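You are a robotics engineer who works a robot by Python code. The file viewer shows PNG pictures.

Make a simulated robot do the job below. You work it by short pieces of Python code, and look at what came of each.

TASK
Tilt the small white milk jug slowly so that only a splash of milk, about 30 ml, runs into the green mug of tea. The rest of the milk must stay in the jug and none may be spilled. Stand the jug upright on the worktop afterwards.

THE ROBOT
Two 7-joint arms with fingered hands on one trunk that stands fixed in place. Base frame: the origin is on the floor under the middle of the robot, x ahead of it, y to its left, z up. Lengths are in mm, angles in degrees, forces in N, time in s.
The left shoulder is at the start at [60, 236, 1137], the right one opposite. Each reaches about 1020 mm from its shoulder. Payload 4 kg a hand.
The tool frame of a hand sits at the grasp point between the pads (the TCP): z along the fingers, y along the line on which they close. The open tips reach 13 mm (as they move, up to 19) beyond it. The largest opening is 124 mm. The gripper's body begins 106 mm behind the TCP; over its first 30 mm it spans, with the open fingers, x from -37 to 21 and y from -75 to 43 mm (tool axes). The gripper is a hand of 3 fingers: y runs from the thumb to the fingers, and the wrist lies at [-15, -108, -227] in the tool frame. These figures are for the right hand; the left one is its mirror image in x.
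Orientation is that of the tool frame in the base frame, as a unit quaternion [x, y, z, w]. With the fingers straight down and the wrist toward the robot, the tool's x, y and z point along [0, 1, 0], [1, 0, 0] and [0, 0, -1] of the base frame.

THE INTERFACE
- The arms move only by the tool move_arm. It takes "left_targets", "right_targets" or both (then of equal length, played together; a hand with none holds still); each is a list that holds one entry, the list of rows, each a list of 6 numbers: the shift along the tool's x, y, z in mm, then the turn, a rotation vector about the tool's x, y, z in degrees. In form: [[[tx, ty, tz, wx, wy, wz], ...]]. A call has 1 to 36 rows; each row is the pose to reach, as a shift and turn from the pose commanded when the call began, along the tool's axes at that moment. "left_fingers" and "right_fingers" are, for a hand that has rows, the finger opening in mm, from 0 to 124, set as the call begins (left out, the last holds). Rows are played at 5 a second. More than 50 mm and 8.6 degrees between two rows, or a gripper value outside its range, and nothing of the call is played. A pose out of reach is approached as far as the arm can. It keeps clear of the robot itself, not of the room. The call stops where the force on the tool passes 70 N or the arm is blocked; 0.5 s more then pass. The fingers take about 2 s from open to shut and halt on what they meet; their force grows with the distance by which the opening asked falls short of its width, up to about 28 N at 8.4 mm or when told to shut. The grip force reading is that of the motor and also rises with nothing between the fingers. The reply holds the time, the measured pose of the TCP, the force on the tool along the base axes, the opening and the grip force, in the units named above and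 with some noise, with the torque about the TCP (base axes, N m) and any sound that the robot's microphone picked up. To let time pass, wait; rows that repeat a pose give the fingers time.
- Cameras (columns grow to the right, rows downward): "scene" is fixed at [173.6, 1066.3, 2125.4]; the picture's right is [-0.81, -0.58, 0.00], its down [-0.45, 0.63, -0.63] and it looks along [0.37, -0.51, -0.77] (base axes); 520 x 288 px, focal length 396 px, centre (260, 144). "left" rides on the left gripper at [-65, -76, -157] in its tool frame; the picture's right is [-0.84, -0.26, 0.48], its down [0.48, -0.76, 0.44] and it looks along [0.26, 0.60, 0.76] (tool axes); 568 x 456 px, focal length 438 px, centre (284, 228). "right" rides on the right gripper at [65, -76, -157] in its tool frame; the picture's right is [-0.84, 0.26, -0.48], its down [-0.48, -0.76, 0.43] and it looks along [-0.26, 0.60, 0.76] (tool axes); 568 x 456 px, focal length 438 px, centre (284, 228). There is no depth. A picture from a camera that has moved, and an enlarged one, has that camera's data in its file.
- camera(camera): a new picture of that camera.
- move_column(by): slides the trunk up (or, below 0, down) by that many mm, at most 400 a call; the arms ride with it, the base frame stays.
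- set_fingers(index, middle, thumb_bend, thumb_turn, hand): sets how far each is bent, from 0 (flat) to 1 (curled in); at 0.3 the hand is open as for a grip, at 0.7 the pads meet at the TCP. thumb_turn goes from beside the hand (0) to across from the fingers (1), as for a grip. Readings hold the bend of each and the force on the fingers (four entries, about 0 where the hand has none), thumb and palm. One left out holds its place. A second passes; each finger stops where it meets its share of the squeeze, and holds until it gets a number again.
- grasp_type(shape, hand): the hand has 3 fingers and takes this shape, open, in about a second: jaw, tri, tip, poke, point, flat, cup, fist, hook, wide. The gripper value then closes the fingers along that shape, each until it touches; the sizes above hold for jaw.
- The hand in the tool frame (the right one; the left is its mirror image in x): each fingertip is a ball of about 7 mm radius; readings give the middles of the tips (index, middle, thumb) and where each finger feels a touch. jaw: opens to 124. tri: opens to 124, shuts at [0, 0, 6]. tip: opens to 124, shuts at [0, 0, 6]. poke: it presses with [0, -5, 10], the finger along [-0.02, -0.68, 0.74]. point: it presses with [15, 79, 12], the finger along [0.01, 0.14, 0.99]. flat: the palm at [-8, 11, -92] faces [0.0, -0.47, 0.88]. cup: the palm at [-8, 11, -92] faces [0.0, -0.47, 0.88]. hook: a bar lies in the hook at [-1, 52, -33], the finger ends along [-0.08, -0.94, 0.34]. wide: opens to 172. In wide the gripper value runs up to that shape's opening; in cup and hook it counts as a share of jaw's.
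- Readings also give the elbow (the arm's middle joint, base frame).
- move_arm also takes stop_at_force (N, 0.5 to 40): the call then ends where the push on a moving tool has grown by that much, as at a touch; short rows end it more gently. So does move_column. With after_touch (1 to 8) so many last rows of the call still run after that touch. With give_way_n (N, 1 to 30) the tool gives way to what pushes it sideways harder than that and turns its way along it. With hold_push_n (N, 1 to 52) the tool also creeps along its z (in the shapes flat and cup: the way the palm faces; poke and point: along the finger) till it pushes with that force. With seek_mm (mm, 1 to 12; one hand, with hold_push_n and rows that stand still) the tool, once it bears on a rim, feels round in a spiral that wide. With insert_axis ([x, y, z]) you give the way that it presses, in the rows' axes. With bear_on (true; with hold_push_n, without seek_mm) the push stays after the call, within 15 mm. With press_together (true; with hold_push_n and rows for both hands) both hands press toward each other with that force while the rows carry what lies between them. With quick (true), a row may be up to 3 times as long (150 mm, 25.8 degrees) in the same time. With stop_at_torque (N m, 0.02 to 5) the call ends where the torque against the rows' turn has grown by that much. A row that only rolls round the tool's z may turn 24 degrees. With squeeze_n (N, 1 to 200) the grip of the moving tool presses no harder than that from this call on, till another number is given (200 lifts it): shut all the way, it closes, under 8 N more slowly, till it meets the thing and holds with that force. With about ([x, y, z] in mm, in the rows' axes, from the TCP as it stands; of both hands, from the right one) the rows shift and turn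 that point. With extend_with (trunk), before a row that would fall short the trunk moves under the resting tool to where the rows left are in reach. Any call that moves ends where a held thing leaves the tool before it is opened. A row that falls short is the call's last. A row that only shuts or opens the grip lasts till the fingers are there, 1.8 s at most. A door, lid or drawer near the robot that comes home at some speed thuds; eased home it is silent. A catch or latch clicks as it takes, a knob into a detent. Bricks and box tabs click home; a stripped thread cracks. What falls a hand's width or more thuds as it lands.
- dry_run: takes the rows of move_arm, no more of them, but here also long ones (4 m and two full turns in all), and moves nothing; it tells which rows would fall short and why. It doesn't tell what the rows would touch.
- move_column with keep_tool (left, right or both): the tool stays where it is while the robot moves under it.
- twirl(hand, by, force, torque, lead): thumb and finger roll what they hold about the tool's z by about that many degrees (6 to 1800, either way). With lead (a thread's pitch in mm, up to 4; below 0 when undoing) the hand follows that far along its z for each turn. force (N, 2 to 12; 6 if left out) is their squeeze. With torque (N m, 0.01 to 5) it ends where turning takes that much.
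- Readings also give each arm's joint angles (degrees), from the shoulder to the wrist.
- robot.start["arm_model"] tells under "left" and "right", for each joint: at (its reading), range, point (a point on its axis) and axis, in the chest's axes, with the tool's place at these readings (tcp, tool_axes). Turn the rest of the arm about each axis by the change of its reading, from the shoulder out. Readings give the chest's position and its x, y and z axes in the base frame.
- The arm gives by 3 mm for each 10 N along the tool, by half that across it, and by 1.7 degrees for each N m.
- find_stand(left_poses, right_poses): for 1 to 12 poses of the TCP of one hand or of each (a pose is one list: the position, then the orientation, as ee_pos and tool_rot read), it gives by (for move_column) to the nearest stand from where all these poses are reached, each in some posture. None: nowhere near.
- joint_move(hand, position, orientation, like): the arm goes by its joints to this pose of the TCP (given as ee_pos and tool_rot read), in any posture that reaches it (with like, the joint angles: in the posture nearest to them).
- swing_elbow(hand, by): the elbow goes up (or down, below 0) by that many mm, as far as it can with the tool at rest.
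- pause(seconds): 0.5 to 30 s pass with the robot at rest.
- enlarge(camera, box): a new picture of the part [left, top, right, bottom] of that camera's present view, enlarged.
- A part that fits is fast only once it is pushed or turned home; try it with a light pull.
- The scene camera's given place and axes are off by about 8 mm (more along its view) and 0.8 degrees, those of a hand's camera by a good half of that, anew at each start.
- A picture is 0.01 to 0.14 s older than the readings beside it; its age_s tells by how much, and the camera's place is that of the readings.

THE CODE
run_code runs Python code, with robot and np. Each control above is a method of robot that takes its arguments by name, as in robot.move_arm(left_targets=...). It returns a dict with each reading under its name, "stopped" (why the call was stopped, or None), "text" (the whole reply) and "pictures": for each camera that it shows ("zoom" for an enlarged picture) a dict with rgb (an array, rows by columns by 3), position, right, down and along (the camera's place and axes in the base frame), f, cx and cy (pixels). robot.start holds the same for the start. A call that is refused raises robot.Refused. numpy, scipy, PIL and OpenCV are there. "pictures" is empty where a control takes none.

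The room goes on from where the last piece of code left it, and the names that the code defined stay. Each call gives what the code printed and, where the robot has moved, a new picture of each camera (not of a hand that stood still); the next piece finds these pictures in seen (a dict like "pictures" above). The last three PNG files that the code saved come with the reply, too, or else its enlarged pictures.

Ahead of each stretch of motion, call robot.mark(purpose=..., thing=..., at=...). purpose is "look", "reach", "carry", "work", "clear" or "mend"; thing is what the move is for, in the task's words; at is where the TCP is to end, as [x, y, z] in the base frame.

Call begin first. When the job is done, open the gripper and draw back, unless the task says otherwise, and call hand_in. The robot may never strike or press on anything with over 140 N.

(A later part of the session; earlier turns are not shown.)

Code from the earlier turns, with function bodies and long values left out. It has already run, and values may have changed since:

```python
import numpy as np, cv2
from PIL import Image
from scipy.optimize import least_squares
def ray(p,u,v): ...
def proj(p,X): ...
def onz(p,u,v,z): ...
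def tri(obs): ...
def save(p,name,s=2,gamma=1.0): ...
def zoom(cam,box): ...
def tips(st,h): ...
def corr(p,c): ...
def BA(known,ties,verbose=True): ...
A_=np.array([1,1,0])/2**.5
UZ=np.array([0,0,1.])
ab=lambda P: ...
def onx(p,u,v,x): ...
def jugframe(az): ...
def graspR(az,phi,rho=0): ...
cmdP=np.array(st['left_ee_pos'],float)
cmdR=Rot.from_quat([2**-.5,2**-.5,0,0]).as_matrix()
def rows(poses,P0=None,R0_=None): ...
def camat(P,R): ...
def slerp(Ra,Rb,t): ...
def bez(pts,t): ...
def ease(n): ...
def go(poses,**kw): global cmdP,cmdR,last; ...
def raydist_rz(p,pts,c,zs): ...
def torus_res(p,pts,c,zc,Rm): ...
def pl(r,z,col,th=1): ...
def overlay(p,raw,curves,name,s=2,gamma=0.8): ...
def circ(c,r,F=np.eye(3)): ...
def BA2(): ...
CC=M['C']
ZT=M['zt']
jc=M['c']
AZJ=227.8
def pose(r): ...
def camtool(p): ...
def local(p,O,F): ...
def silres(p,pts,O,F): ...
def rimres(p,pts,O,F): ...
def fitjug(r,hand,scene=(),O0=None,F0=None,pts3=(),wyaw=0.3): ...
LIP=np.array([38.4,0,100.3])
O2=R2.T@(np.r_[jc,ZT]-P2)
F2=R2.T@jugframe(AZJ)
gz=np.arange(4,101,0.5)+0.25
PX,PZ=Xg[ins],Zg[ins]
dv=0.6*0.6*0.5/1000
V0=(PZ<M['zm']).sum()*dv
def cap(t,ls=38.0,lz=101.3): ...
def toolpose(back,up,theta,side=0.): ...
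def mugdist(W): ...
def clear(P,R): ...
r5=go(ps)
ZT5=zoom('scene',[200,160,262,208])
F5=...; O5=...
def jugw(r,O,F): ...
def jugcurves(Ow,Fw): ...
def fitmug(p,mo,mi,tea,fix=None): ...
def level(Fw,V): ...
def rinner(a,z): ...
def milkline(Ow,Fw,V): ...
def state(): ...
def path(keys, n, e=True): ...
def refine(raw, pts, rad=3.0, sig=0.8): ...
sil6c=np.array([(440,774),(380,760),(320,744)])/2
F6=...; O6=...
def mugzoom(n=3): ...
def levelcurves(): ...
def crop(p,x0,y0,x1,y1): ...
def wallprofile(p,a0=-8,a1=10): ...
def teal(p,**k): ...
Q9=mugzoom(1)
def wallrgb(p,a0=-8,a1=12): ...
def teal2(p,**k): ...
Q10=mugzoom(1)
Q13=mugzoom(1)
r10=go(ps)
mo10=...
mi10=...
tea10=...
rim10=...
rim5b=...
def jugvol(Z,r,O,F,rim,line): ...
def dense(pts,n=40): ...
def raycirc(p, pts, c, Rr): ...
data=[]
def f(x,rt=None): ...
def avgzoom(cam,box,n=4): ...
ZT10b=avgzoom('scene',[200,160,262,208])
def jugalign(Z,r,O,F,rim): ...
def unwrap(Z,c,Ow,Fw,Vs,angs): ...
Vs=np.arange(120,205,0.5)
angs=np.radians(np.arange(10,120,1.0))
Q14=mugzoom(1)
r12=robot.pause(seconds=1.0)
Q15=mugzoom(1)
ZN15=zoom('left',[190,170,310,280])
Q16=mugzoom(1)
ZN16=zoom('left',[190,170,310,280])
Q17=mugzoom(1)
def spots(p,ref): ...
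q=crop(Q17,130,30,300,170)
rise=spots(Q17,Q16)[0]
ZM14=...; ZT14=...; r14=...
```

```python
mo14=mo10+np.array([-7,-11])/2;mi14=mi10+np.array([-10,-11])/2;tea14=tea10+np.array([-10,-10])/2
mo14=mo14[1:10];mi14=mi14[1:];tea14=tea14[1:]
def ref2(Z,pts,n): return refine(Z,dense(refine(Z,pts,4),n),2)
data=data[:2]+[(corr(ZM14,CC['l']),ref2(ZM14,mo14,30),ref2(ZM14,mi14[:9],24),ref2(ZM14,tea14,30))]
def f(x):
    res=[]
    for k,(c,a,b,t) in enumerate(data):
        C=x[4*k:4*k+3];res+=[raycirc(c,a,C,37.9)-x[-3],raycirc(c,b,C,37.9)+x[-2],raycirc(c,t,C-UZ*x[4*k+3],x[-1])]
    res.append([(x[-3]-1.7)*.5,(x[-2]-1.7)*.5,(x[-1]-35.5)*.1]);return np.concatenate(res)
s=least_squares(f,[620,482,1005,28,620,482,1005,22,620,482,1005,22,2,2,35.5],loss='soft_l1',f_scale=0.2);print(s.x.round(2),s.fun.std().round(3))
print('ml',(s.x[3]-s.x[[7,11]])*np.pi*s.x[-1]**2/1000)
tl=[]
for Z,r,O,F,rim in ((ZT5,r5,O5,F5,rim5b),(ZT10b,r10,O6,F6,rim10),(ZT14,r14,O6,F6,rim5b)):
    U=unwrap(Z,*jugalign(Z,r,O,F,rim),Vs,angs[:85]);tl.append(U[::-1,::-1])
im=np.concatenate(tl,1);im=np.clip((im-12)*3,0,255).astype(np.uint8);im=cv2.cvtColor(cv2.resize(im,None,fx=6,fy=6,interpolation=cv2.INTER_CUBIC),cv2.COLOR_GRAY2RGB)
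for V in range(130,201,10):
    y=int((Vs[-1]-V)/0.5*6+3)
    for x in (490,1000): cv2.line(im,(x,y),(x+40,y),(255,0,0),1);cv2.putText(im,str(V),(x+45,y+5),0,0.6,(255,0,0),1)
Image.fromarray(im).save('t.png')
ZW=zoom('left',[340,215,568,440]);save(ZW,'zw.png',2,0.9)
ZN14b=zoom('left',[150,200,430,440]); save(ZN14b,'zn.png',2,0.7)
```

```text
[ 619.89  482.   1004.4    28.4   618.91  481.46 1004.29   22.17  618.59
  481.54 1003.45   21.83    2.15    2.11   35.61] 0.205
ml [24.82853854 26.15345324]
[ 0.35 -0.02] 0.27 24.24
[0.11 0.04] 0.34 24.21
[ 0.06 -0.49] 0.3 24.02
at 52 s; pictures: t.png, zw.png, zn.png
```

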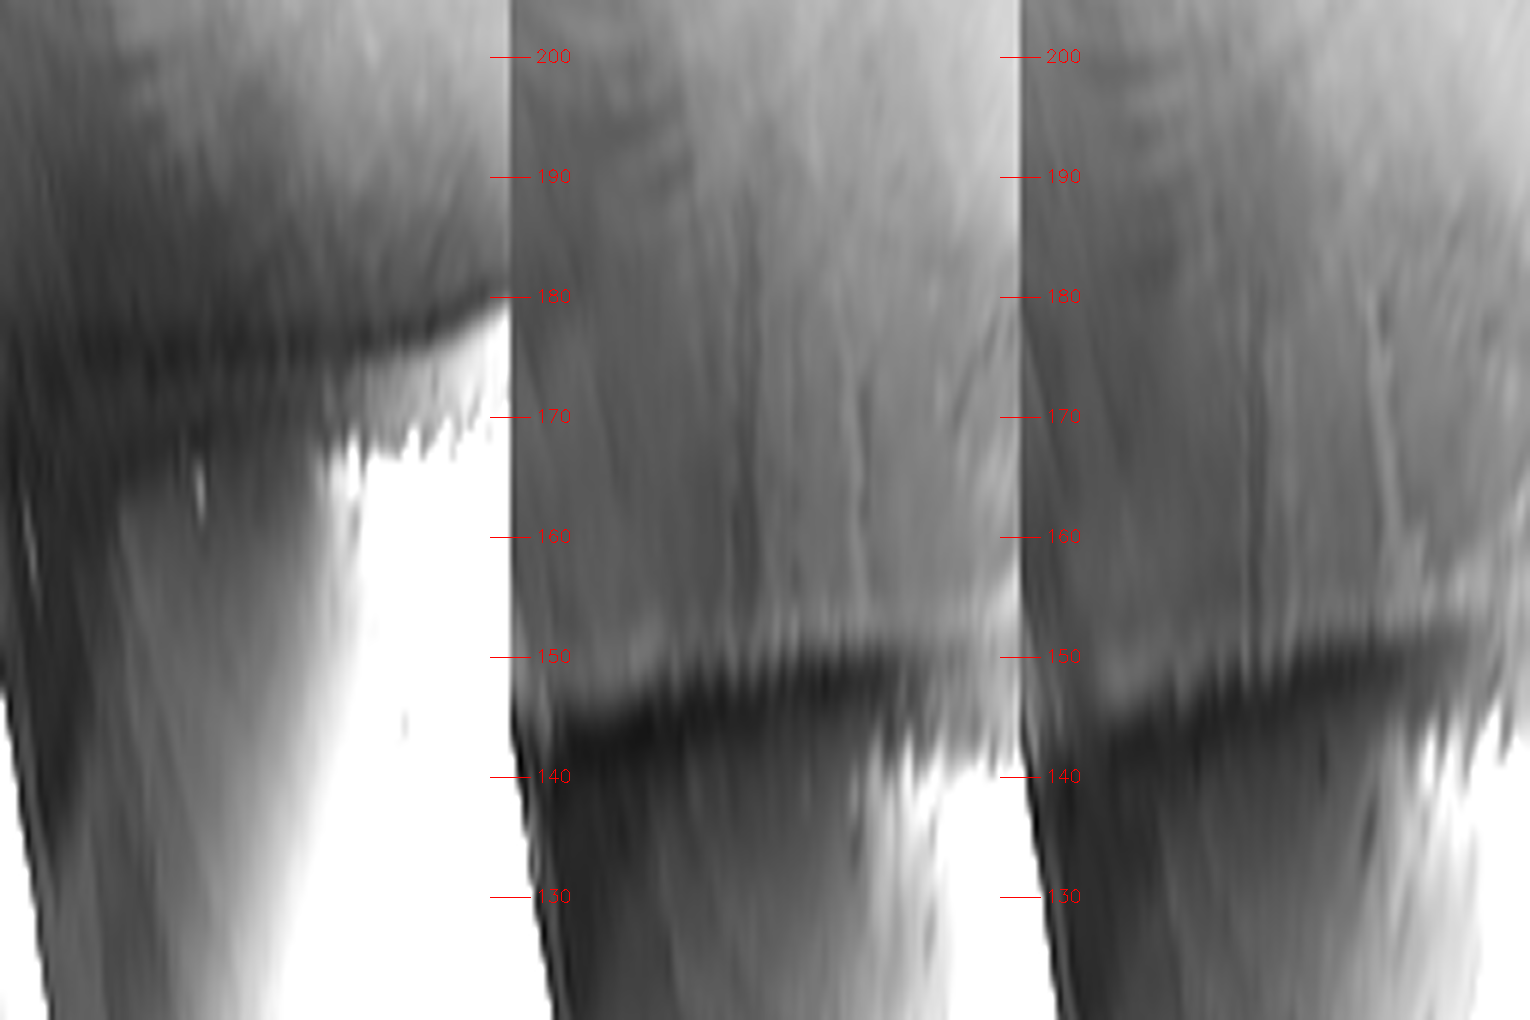

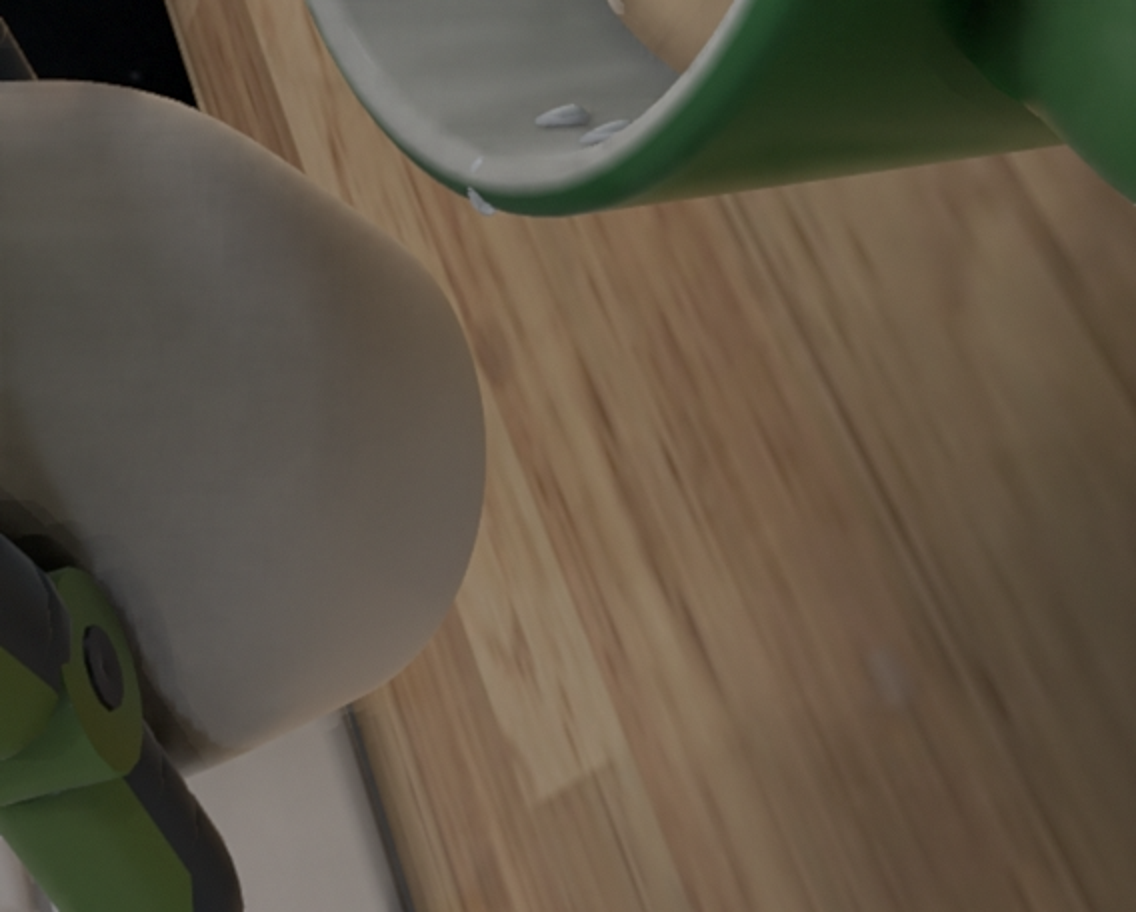

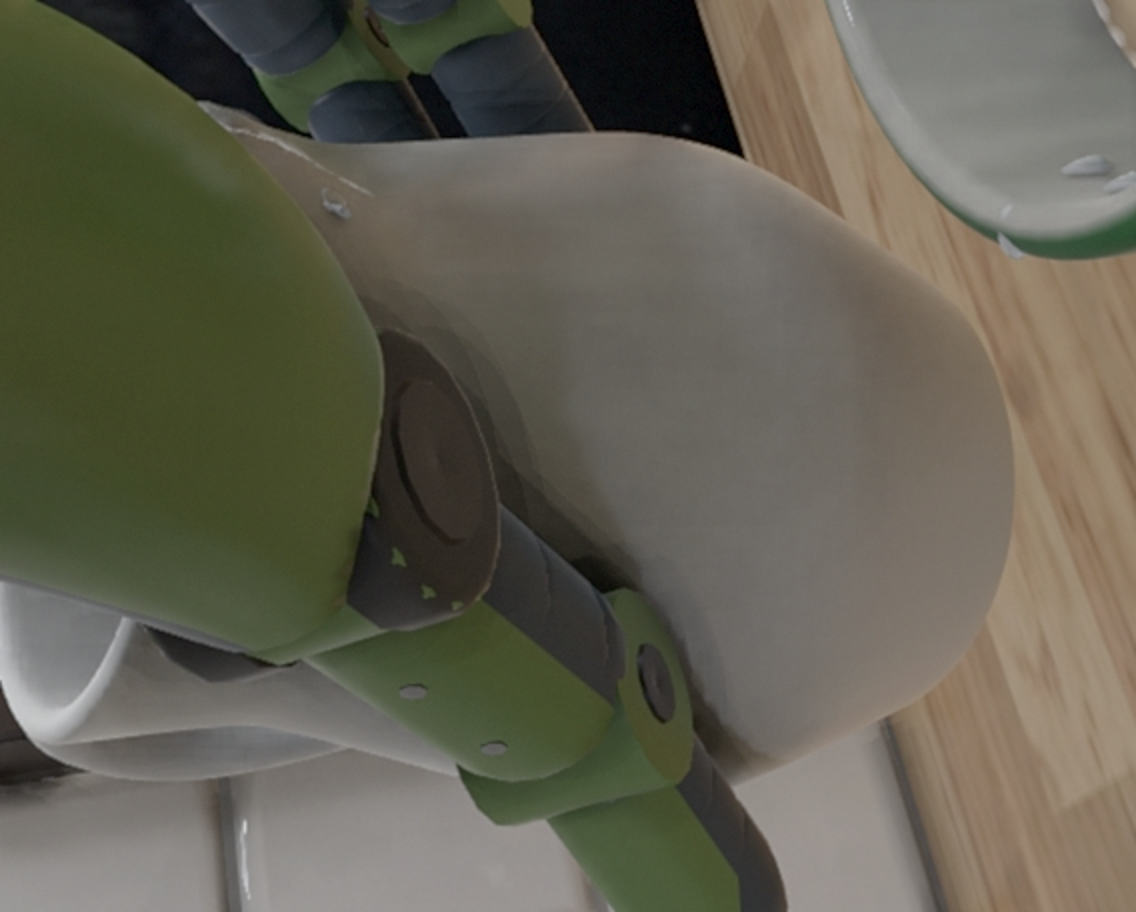

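```python
sil14=np.array([(420,141),(480,137),(540,133),(600,131),(660,135),(720,149),(780,178),(840,220),(900,265),(955,310),(992,365),(1012,440),(1012,510),(997,590),(965,650),(920,693),(860,721),(790,755)])/2
ss14=np.array([(490,372),(466,410),(455,450)])/3;ss14b=np.array([(456,580),(470,630),(505,677),(555,708),(620,722),(665,718)])/3
O14,F14=fitjug(r14,[('sil',ZN14b,np.r_[refine(ZN14b,sil14),sil6c]),('rim',ZN14b,np.array([(10,726),(50,745),(90,742)])/2)],[('rim',ZT14,refine(ZT14,rim5b,1.5)),('sil',ZT14,np.r_[refine(ZT14,ss14,1.5),refine(ZT14,ss14b,1.5)])],O2,F2,pts3=[('s',ZT14,np.array([957,285])/3,LIP)],wyaw=0.05)
OJ,FJt=O14,F14
JS=np.r_[jc,ZT]-A_*22
Rs=jugframe(AZJ)@FJt.T;Ps=JS-Rs@OJ
P0=cmdP.copy();Ra=cmdR.copy();Pe=Ps+UZ*7
psd=[(bez([P0,P0+np.array([10,55,5]),Pe+np.array([-6,-30,50]),Pe+UZ*22,Pe],t),slerp(Ra,Rs,min(1,1.25*t))) for t in ease(20)]
print(Ps.round(1),[tuple(map(float,clear(*p))) for p in psd[::2]+psd[-1:]])
print(robot.dry_run(left_targets=[rows(psd+[(Ps-UZ*4,Rs)])])['text'])
```

```text
d [-6.54  1.82  1.16 -2.91 -7.88  0.32] rms 0.91
base [694.7 574.5 985.4] axis [-0.244 -0.31   0.919] tilt 23.24 lip tool [ -5.6   7.7 -64.1] lip [ 647.3  516.6 1062.4]
[676.  733.7 960.1] [(28.5, 61.0, 31.8, 98.0), (37.9, 61.0, 35.4, 98.0), (56.9, 61.0, 43.9, 98.0), (84.3, 59.0, 60.4, 95.0), (116.1, 52.0, 84.8, 88.0), (144.9, 43.0, 110.4, 77.0), (164.7, 31.0, 129.3, 65.0), (174.9, 20.0, 137.9, 53.0), (178.4, 12.0, 138.7, 45.0), (179.0, 8.0, 138.0, 40.0), (179.0, 7.0, 137.9, 40.0)]
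every row is in reach
left fingertips at the last pose, as now bent (base frame): [[705.0, 700.0, 951.0], [715.0, 713.0, 959.0], [645.0, 764.0, 948.0]]
at 52 s; pictures: scene
```

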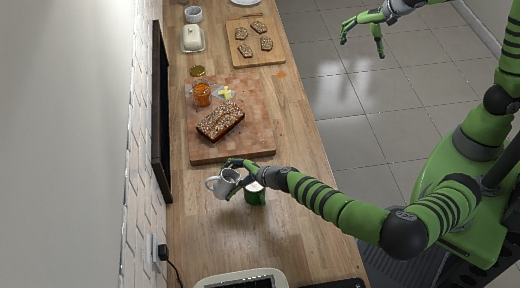

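```python
robot.mark(purpose='carry',thing='stand the small white milk jug upright on the worktop',at=[float(v) for v in Ps])
r15=go(psd)
P0=cmdP.copy()
r16=go([(P0-UZ*1.3*(i+1),cmdR) for i in range(10)],stop_at_force=3.0)
ZN16=zoom('left',[150,200,430,440]); save(ZN16,'zn.png',2,0.7)
ZS16=zoom('scene',[163,205,218,255]); save(ZS16,'zs2.png',3,0.8)
Q18=mugzoom(3);q=crop(Q18,130,10,340,190);overlay(corr(q,CC['s']),q,levelcurves(),'ov.png',6,0.9);print(teal2(Q18,a0=-14,a1=14))
```

```text
stopped None | err [-3.4  0.4  1.2] [0.07 0.08 0.22]
time: 56.0
left_ee_pos: [672.6, 734.1, 968.3]
left_tool_rot: [0.875, 0.409, 0.245, -0.082]
left_contact_force: [-0.5, -0.2, -3.3]
left_ft_torque: [0.0, 0.05, -0.01]
left_finger_gap: 82.3
left_grip_force: 28.2
left_shape: jaw
left_bend: [0.46, 0.46, 0.42, 1.0]
left_finger forces: [15.9, 9.1, 0.0, 0.0, 27.5, 0.1]
left_fingertips: [[-9.2, 44.0, 4.3], [8.8, 43.9, 6.0], [-0.1, -43.2, 7.2]]
left_touch: [[-8.9, 40.5, 6.6], [8.0, 40.1, 6.2], [-2.3, -24.3, -14.4]]
left_joint angles: [53.9, 40.2, 15.4, 69.3, 31.5, 34.4, -125.1]
left_elbow: [239.0, 544.0, 1323.5]
left joints allow a turn about the tool's z of: [80.0, -250.0]
trunk travel left (down, up): [-500.0, 90.0]
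chest position: [2.0, 1.8, 1136.6]
chest axes: [[1.0, 0.0, -0.0019], [0.0, 1.0, -0.0017], [0.0019, 0.0017, 1.0]]
stopped stopped in row 9 (left hand): the force on the tool changed by as much as was asked; the commanded pose now lies on the row's line, as far along as the tool got | err [-1.8  0.3  6.6] [-0.07  0.14  0.2 ]
time: 58.4
left_ee_pos: [674.2, 734.0, 960.7]
left_tool_rot: [0.875, 0.409, 0.244, -0.081]
left_contact_force: [-0.1, 0.5, -2.7]
left_ft_torque: [-0.01, -0.01, 0.0]
left_finger_gap: 82.4
left_grip_force: 27.5
left_shape: jaw
left_bend: [0.46, 0.46, 0.42, 1.0]
left_finger forces: [16.4, 9.7, 0.0, 0.1, 28.2, 0.0]
left_fingertips: [[-9.2, 44.0, 4.3], [8.8, 43.9, 6.0], [-0.1, -43.2, 7.2]]
left_touch: [[-8.9, 39.8, 5.8], [8.0, 40.1, 5.4], [-1.4, -24.0, -15.2]]
left_joint angles: [54.3, 40.8, 15.9, 69.5, 31.7, 33.9, -125.9]
left_elbow: [236.8, 545.0, 1318.4]
left joints allow a turn about the tool's z of: [80.0, -260.0]
trunk travel left (down, up): [-500.0, 90.0]
chest position: [2.0, 1.7, 1136.6]
chest axes: [[1.0, -0.0001, -0.0019], [0.0001, 1.0, -0.0017], [0.0019, 0.0017, 1.0]]
stopped in row 9 (left hand): the force on the tool changed by as much as was asked; the commanded pose now lies on the row's line, as far along as the tool got
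(np.float64(7.5), np.float64(36.2))
at 58 s; pictures: scene, left, zn.png, zs2.png, ov.png
```

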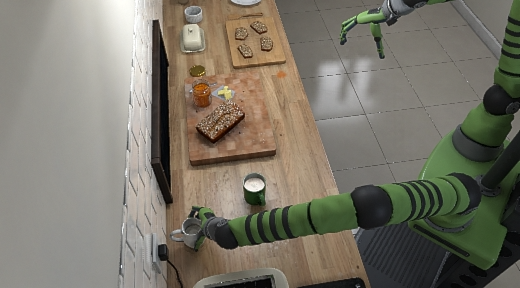

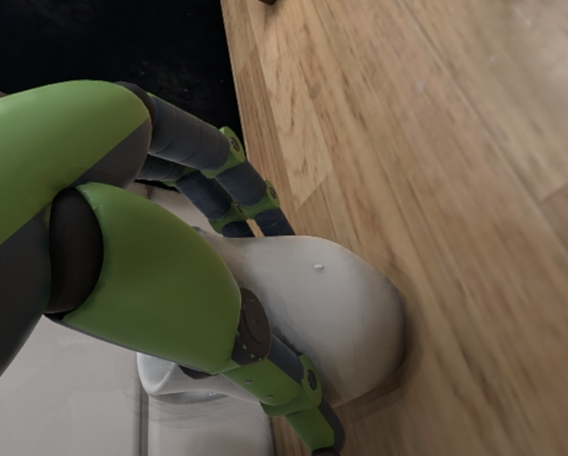

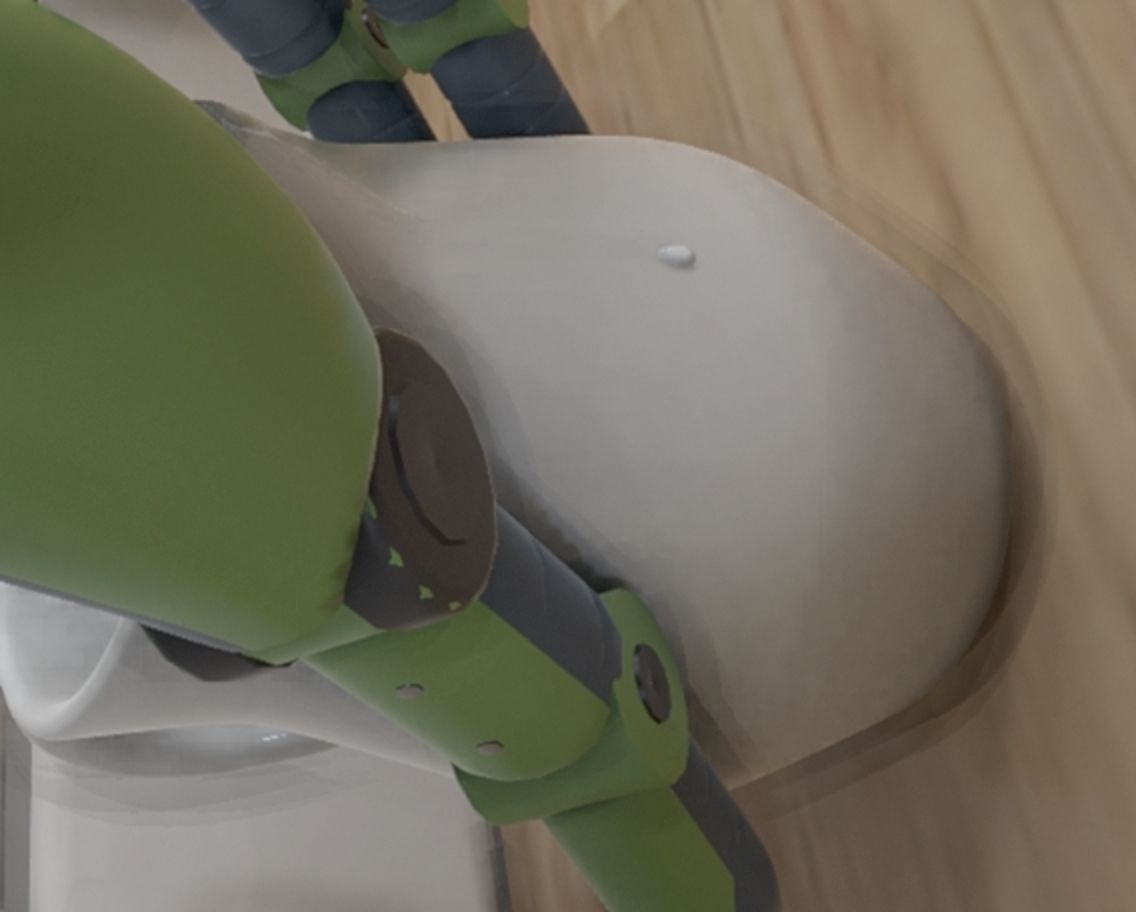

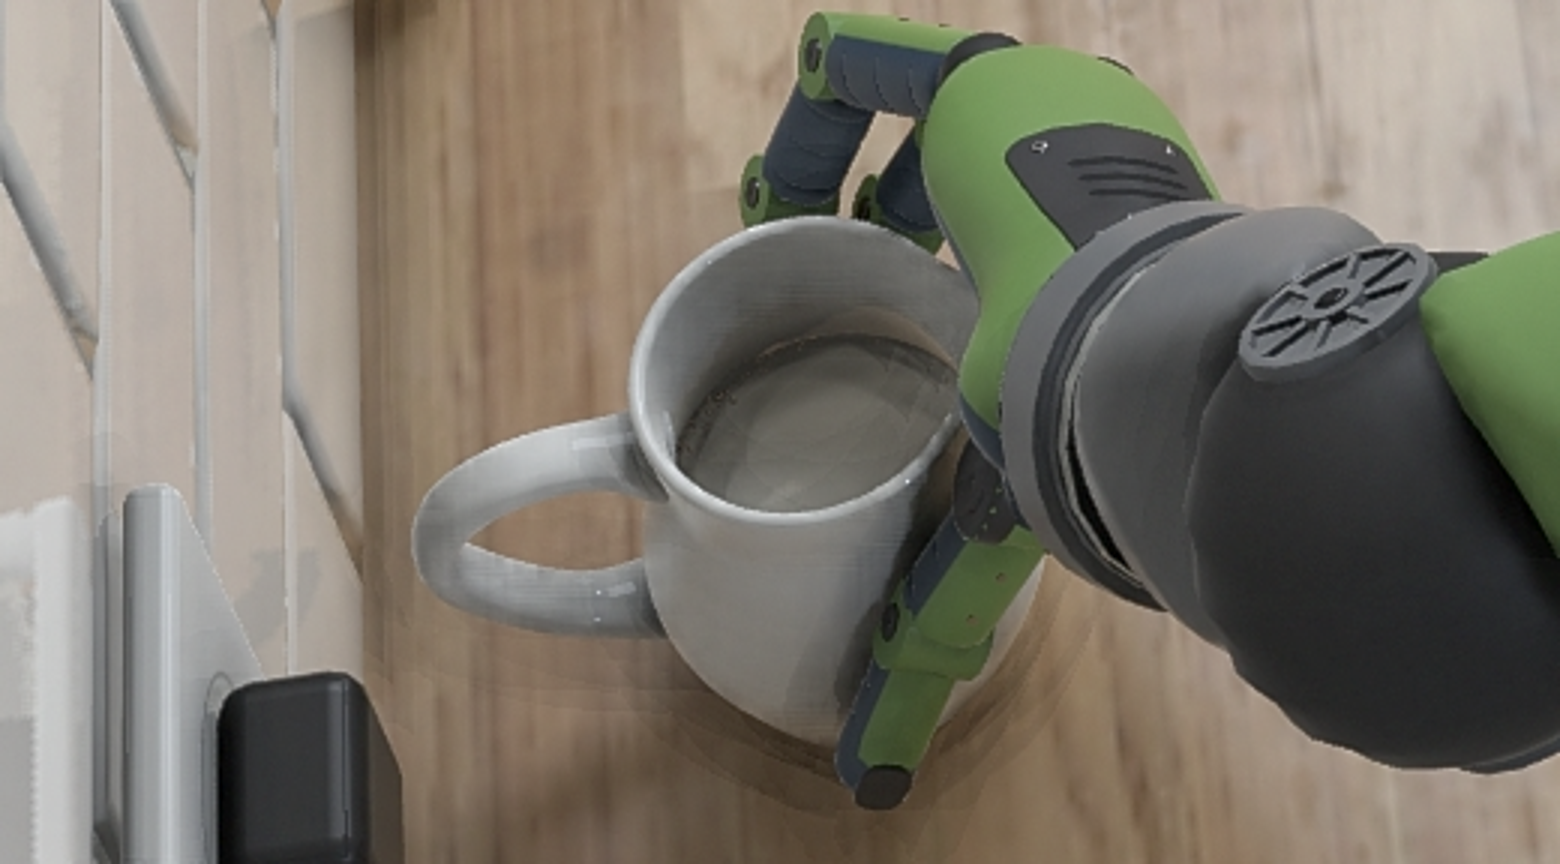

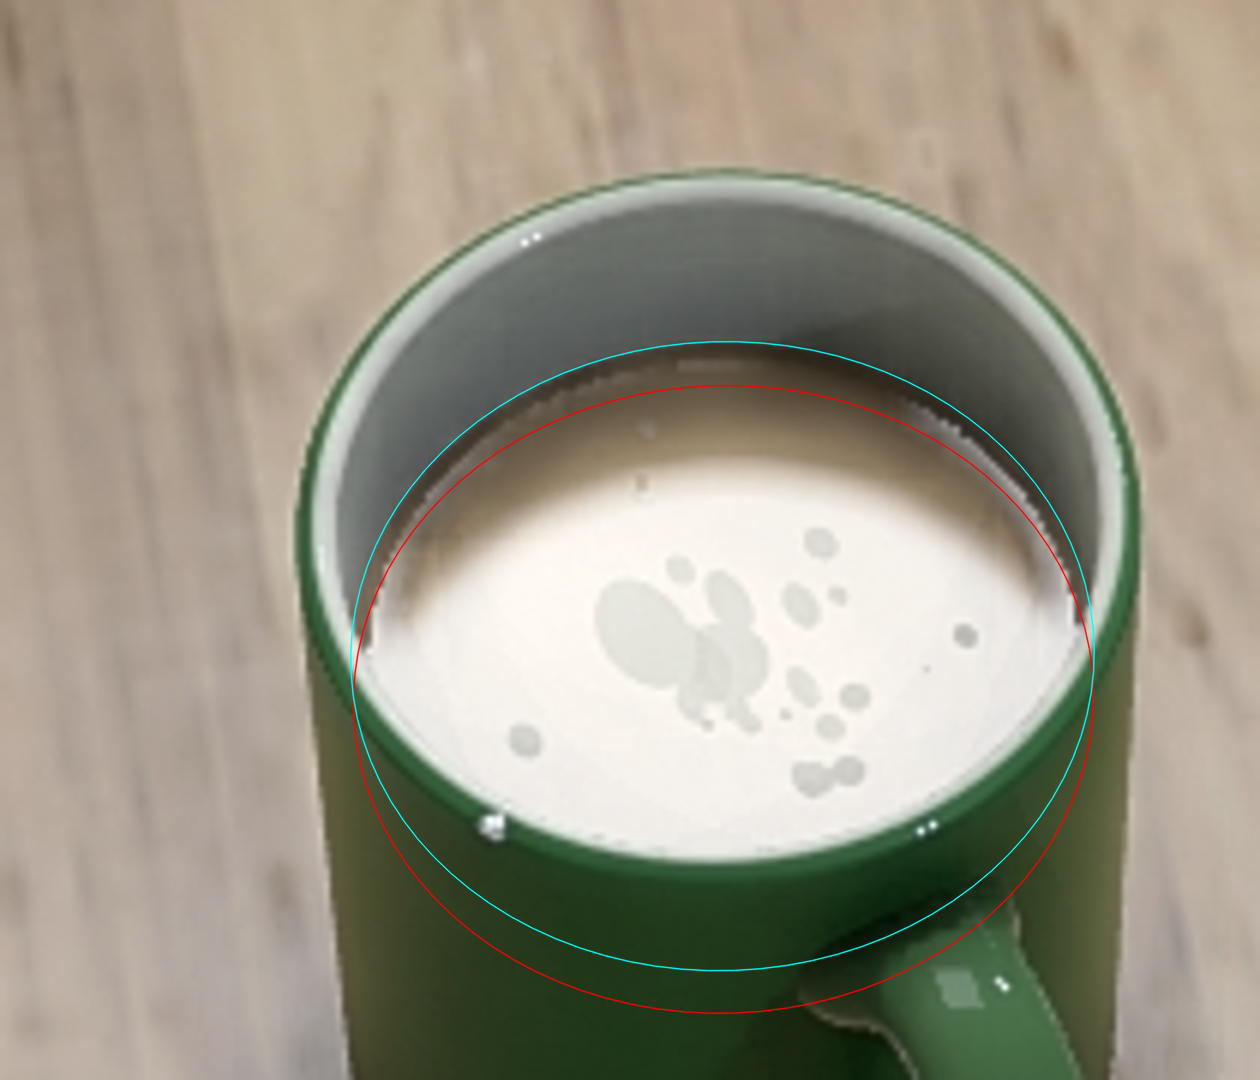

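```python
P0=cmdP.copy();Ra=cmdR.copy()
Pend=P0-Ra[:,2]*165+np.array([-8,8,10])
robot.mark(purpose='clear',thing='small white milk jug',at=[float(v) for v in Pend])
r17=go([(P0-UZ*1.0,Ra)]*3,left_fingers=114)
assert r17['left_finger_gap']>100 and max(r17['left_finger forces'])<1
P0=cmdP.copy()
r18=go([(bez([P0,P0-Ra[:,2]*110,Pend],t),Ra) for t in ease(10)])
ZE1=zoom('left',[250,240,470,456]); save(ZE1,'zn.png',2,0.8)
ZE2=zoom('scene',[150,160,300,265]); save(ZE2,'zs2.png',3,0.9)
```

```text
stopped None | err [ 1.4 -0.1  0.2] [ 0.07 -0.21  0.08]
time: 59.6
left_ee_pos: [675.6, 733.9, 959.9]
left_tool_rot: [0.875, 0.41, 0.246, -0.081]
left_contact_force: [0.6, -0.4, 0.3]
left_mean force: [-0.69, 0.2, -0.15]
left_ft_torque: [-0.01, -0.02, 0.01]
left_finger_gap: 114.4
left_grip_force: 0.1
left_shape: jaw
left_bend: [0.33, 0.33, 0.32, 0.98]
left_finger forces: [0.0, 0.1, 0.1, 0.0, 0.0, 0.0]
left_fingertips: [[-8.2, 64.3, 5.1], [8.9, 63.9, 4.8], [-0.5, -67.6, 2.0]]
left_joint angles: [54.3, 41.0, 15.9, 69.2, 31.6, 33.8, -125.9]
left_elbow: [235.0, 546.0, 1316.0]
left joints allow a turn about the tool's z of: [90.0, -280.0]
trunk travel left (down, up): [-500.0, 90.0]
chest position: [1.8, 1.5, 1136.6]
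chest axes: [[1.0, -0.0001, -0.0017], [0.0001, 1.0, -0.0015], [0.0017, 0.0015, 1.0]]
stopped None | err [ 0.1  1.1 -0.3] [ 0.07 -0.21  0.08]
time: 62.0
left_ee_pos: [606.7, 686.7, 1113.6]
left_tool_rot: [0.875, 0.41, 0.246, -0.081]
left_contact_force: [0.4, -0.4, -0.6]
left_ft_torque: [-0.01, 0.01, -0.01]
left_finger_gap: 113.4
left_grip_force: 0.0
left_shape: jaw
left_bend: [0.33, 0.33, 0.33, 0.98]
left_finger forces: [0.0, 0.0, 0.1, 0.0, 0.0, 0.1]
left_fingertips: [[-8.2, 64.3, 5.1], [8.9, 63.9, 4.8], [0.5, -64.6, 3.5]]
left_joint angles: [55.8, 18.9, 16.7, 84.8, 31.9, 38.4, -119.6]
left_elbow: [161.1, 483.0, 1434.9]
left joints allow a turn about the tool's z of: [120.0, -30.0]
trunk travel left (down, up): [-500.0, 90.0]
chest position: [1.5, 1.3, 1136.6]
chest axes: [[1.0, 0.0, -0.0014], [0.0, 1.0, -0.0013], [0.0014, 0.0013, 1.0]]
at 62 s; pictures: scene, left, zn.png, zs2.png
```

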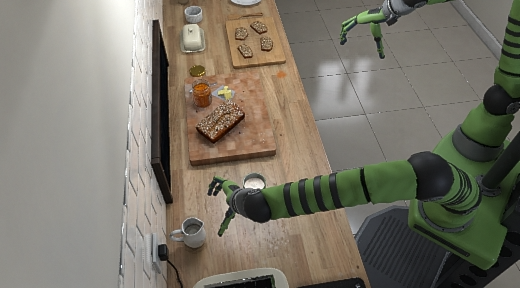

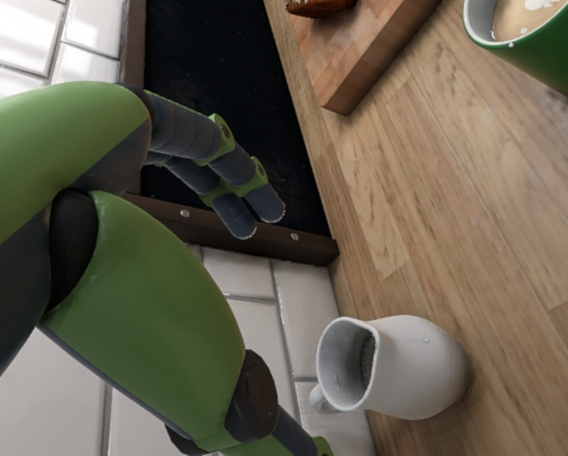

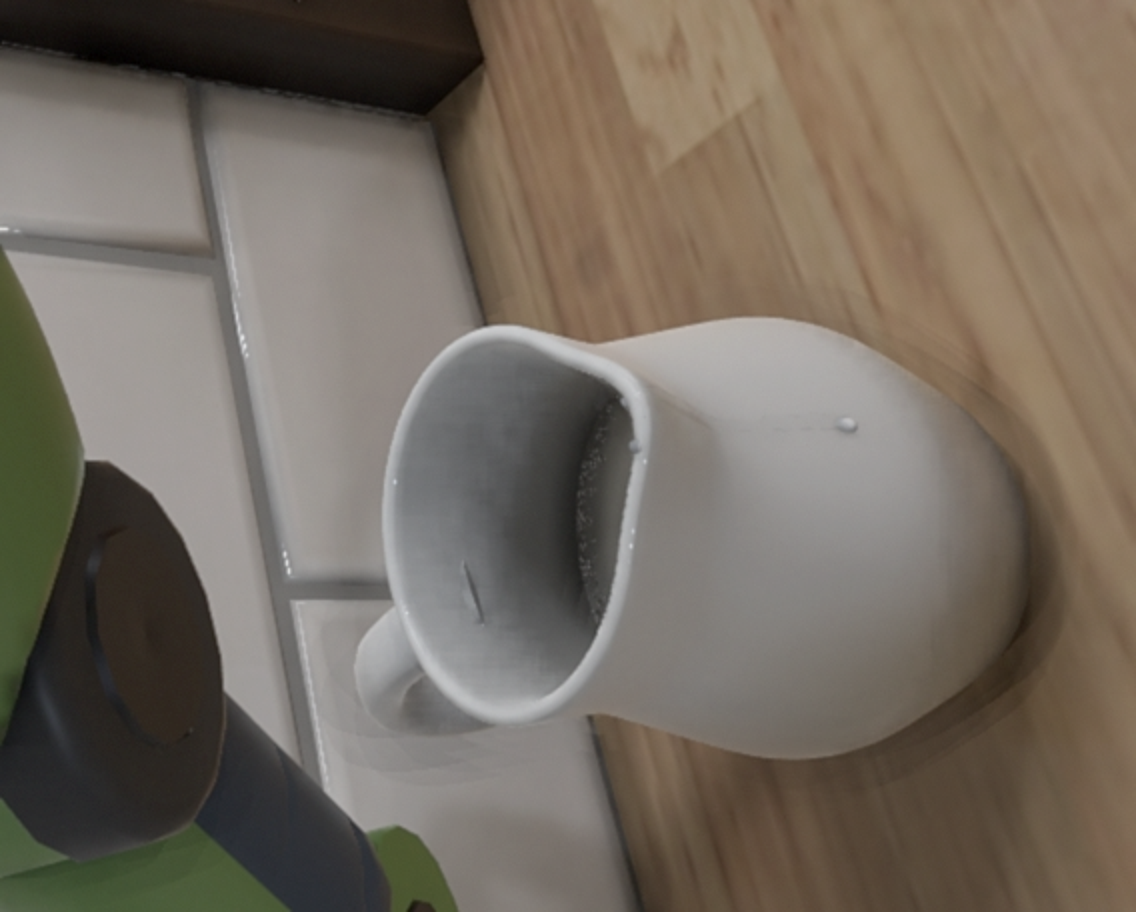

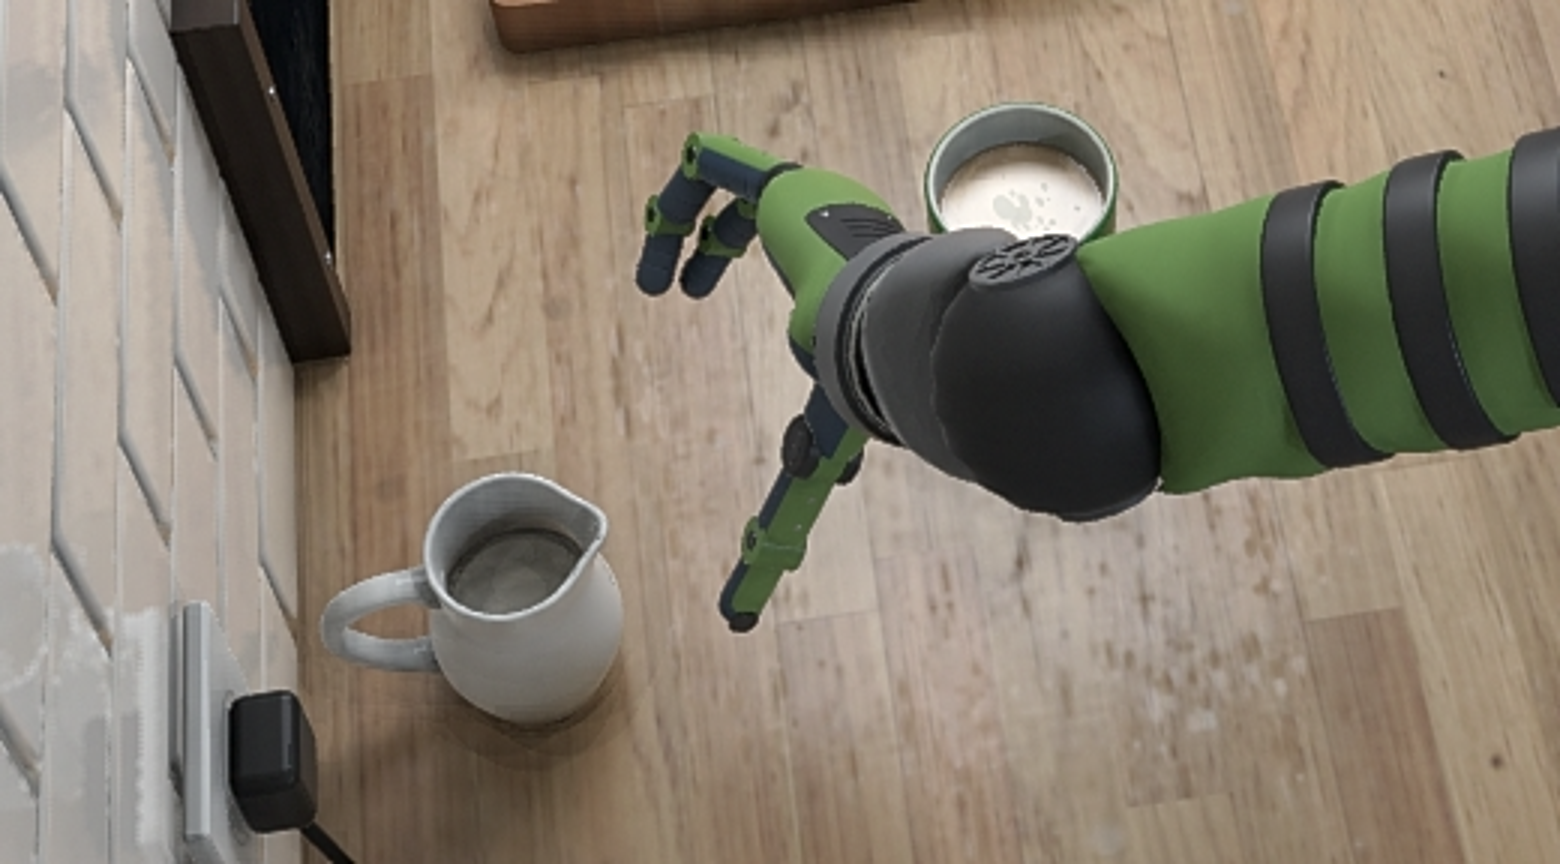

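```python
c=corr(ZE1,CC['l'])
ro_=refine(ZE1,np.array([(540,330),(500,324),(460,338),(420,378),(395,440),(382,520),(388,590),(408,650),(445,697),(490,721),(530,723)])/2,2)
so_=refine(ZE1,np.array([(640,337),(700,323),(760,317),(820,326),(880,355),(940,393),(995,445),(1024,505),(1029,570),(1018,630),(975,676),(920,717),(860,749),(800,758),(740,751),(680,735)])/2,2)
ml_=np.array([(612,402),(594,432),(582,470),(576,515),(577,560),(584,595),(596,622)])/2
s=least_squares(lambda x:np.r_[rimres(c,ro_,x,np.eye(3)),silres(c,so_,x,np.eye(3))],np.r_[JS],diff_step=1e-4);O=s.x;print('jug base',O.round(1),'rms',s.fun.std().round(2),'moved',np.linalg.norm(O[:2]-jc).round(1))
zz=np.linspace(40,75,351);rr=raydist_rz(local(c,O,np.eye(3)),ml_,[0,0],zz);lv=[zz[np.argmin(np.abs(r-rinner(np.pi+0*zz,zz)))] for r in rr]
print(np.round(lv,1),'poured',V0-np.interp(np.mean(lv),gz+0.25,np.cumsum(np.histogram(PZ,np.r_[gz-0.25,gz[-1]+0.25])[0])*dv))
save(zoom('left',[380,0,568,200]),'zm.png',2,0.8)
```

```text
jug base [676.7 729.1 915.4] rms 0.47 moved 26.9
[50.1 51.3 51.8 52.3 52.9 53.1 52.4] poured 32.77238400000002
at 62 s; pictures: zm.png
```

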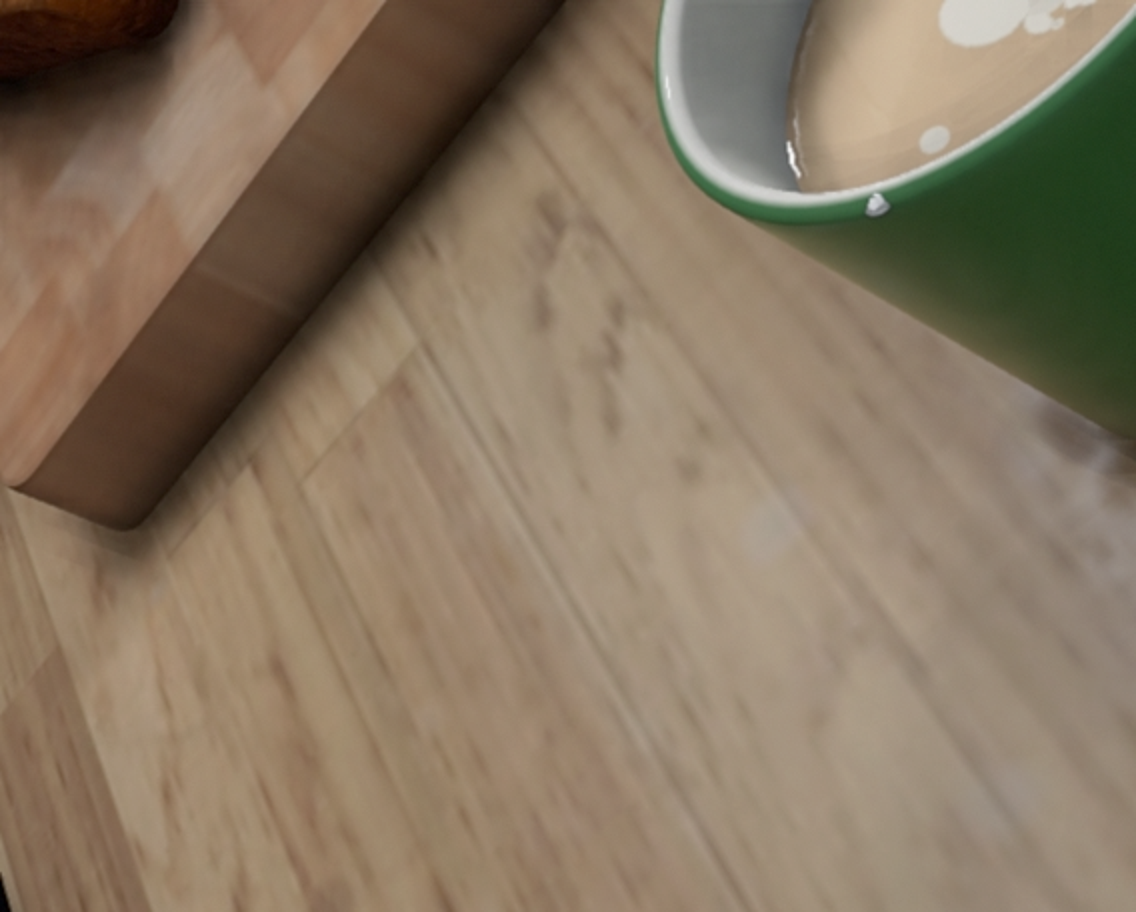

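Request:
hand_in()

```text
Handed in.
```

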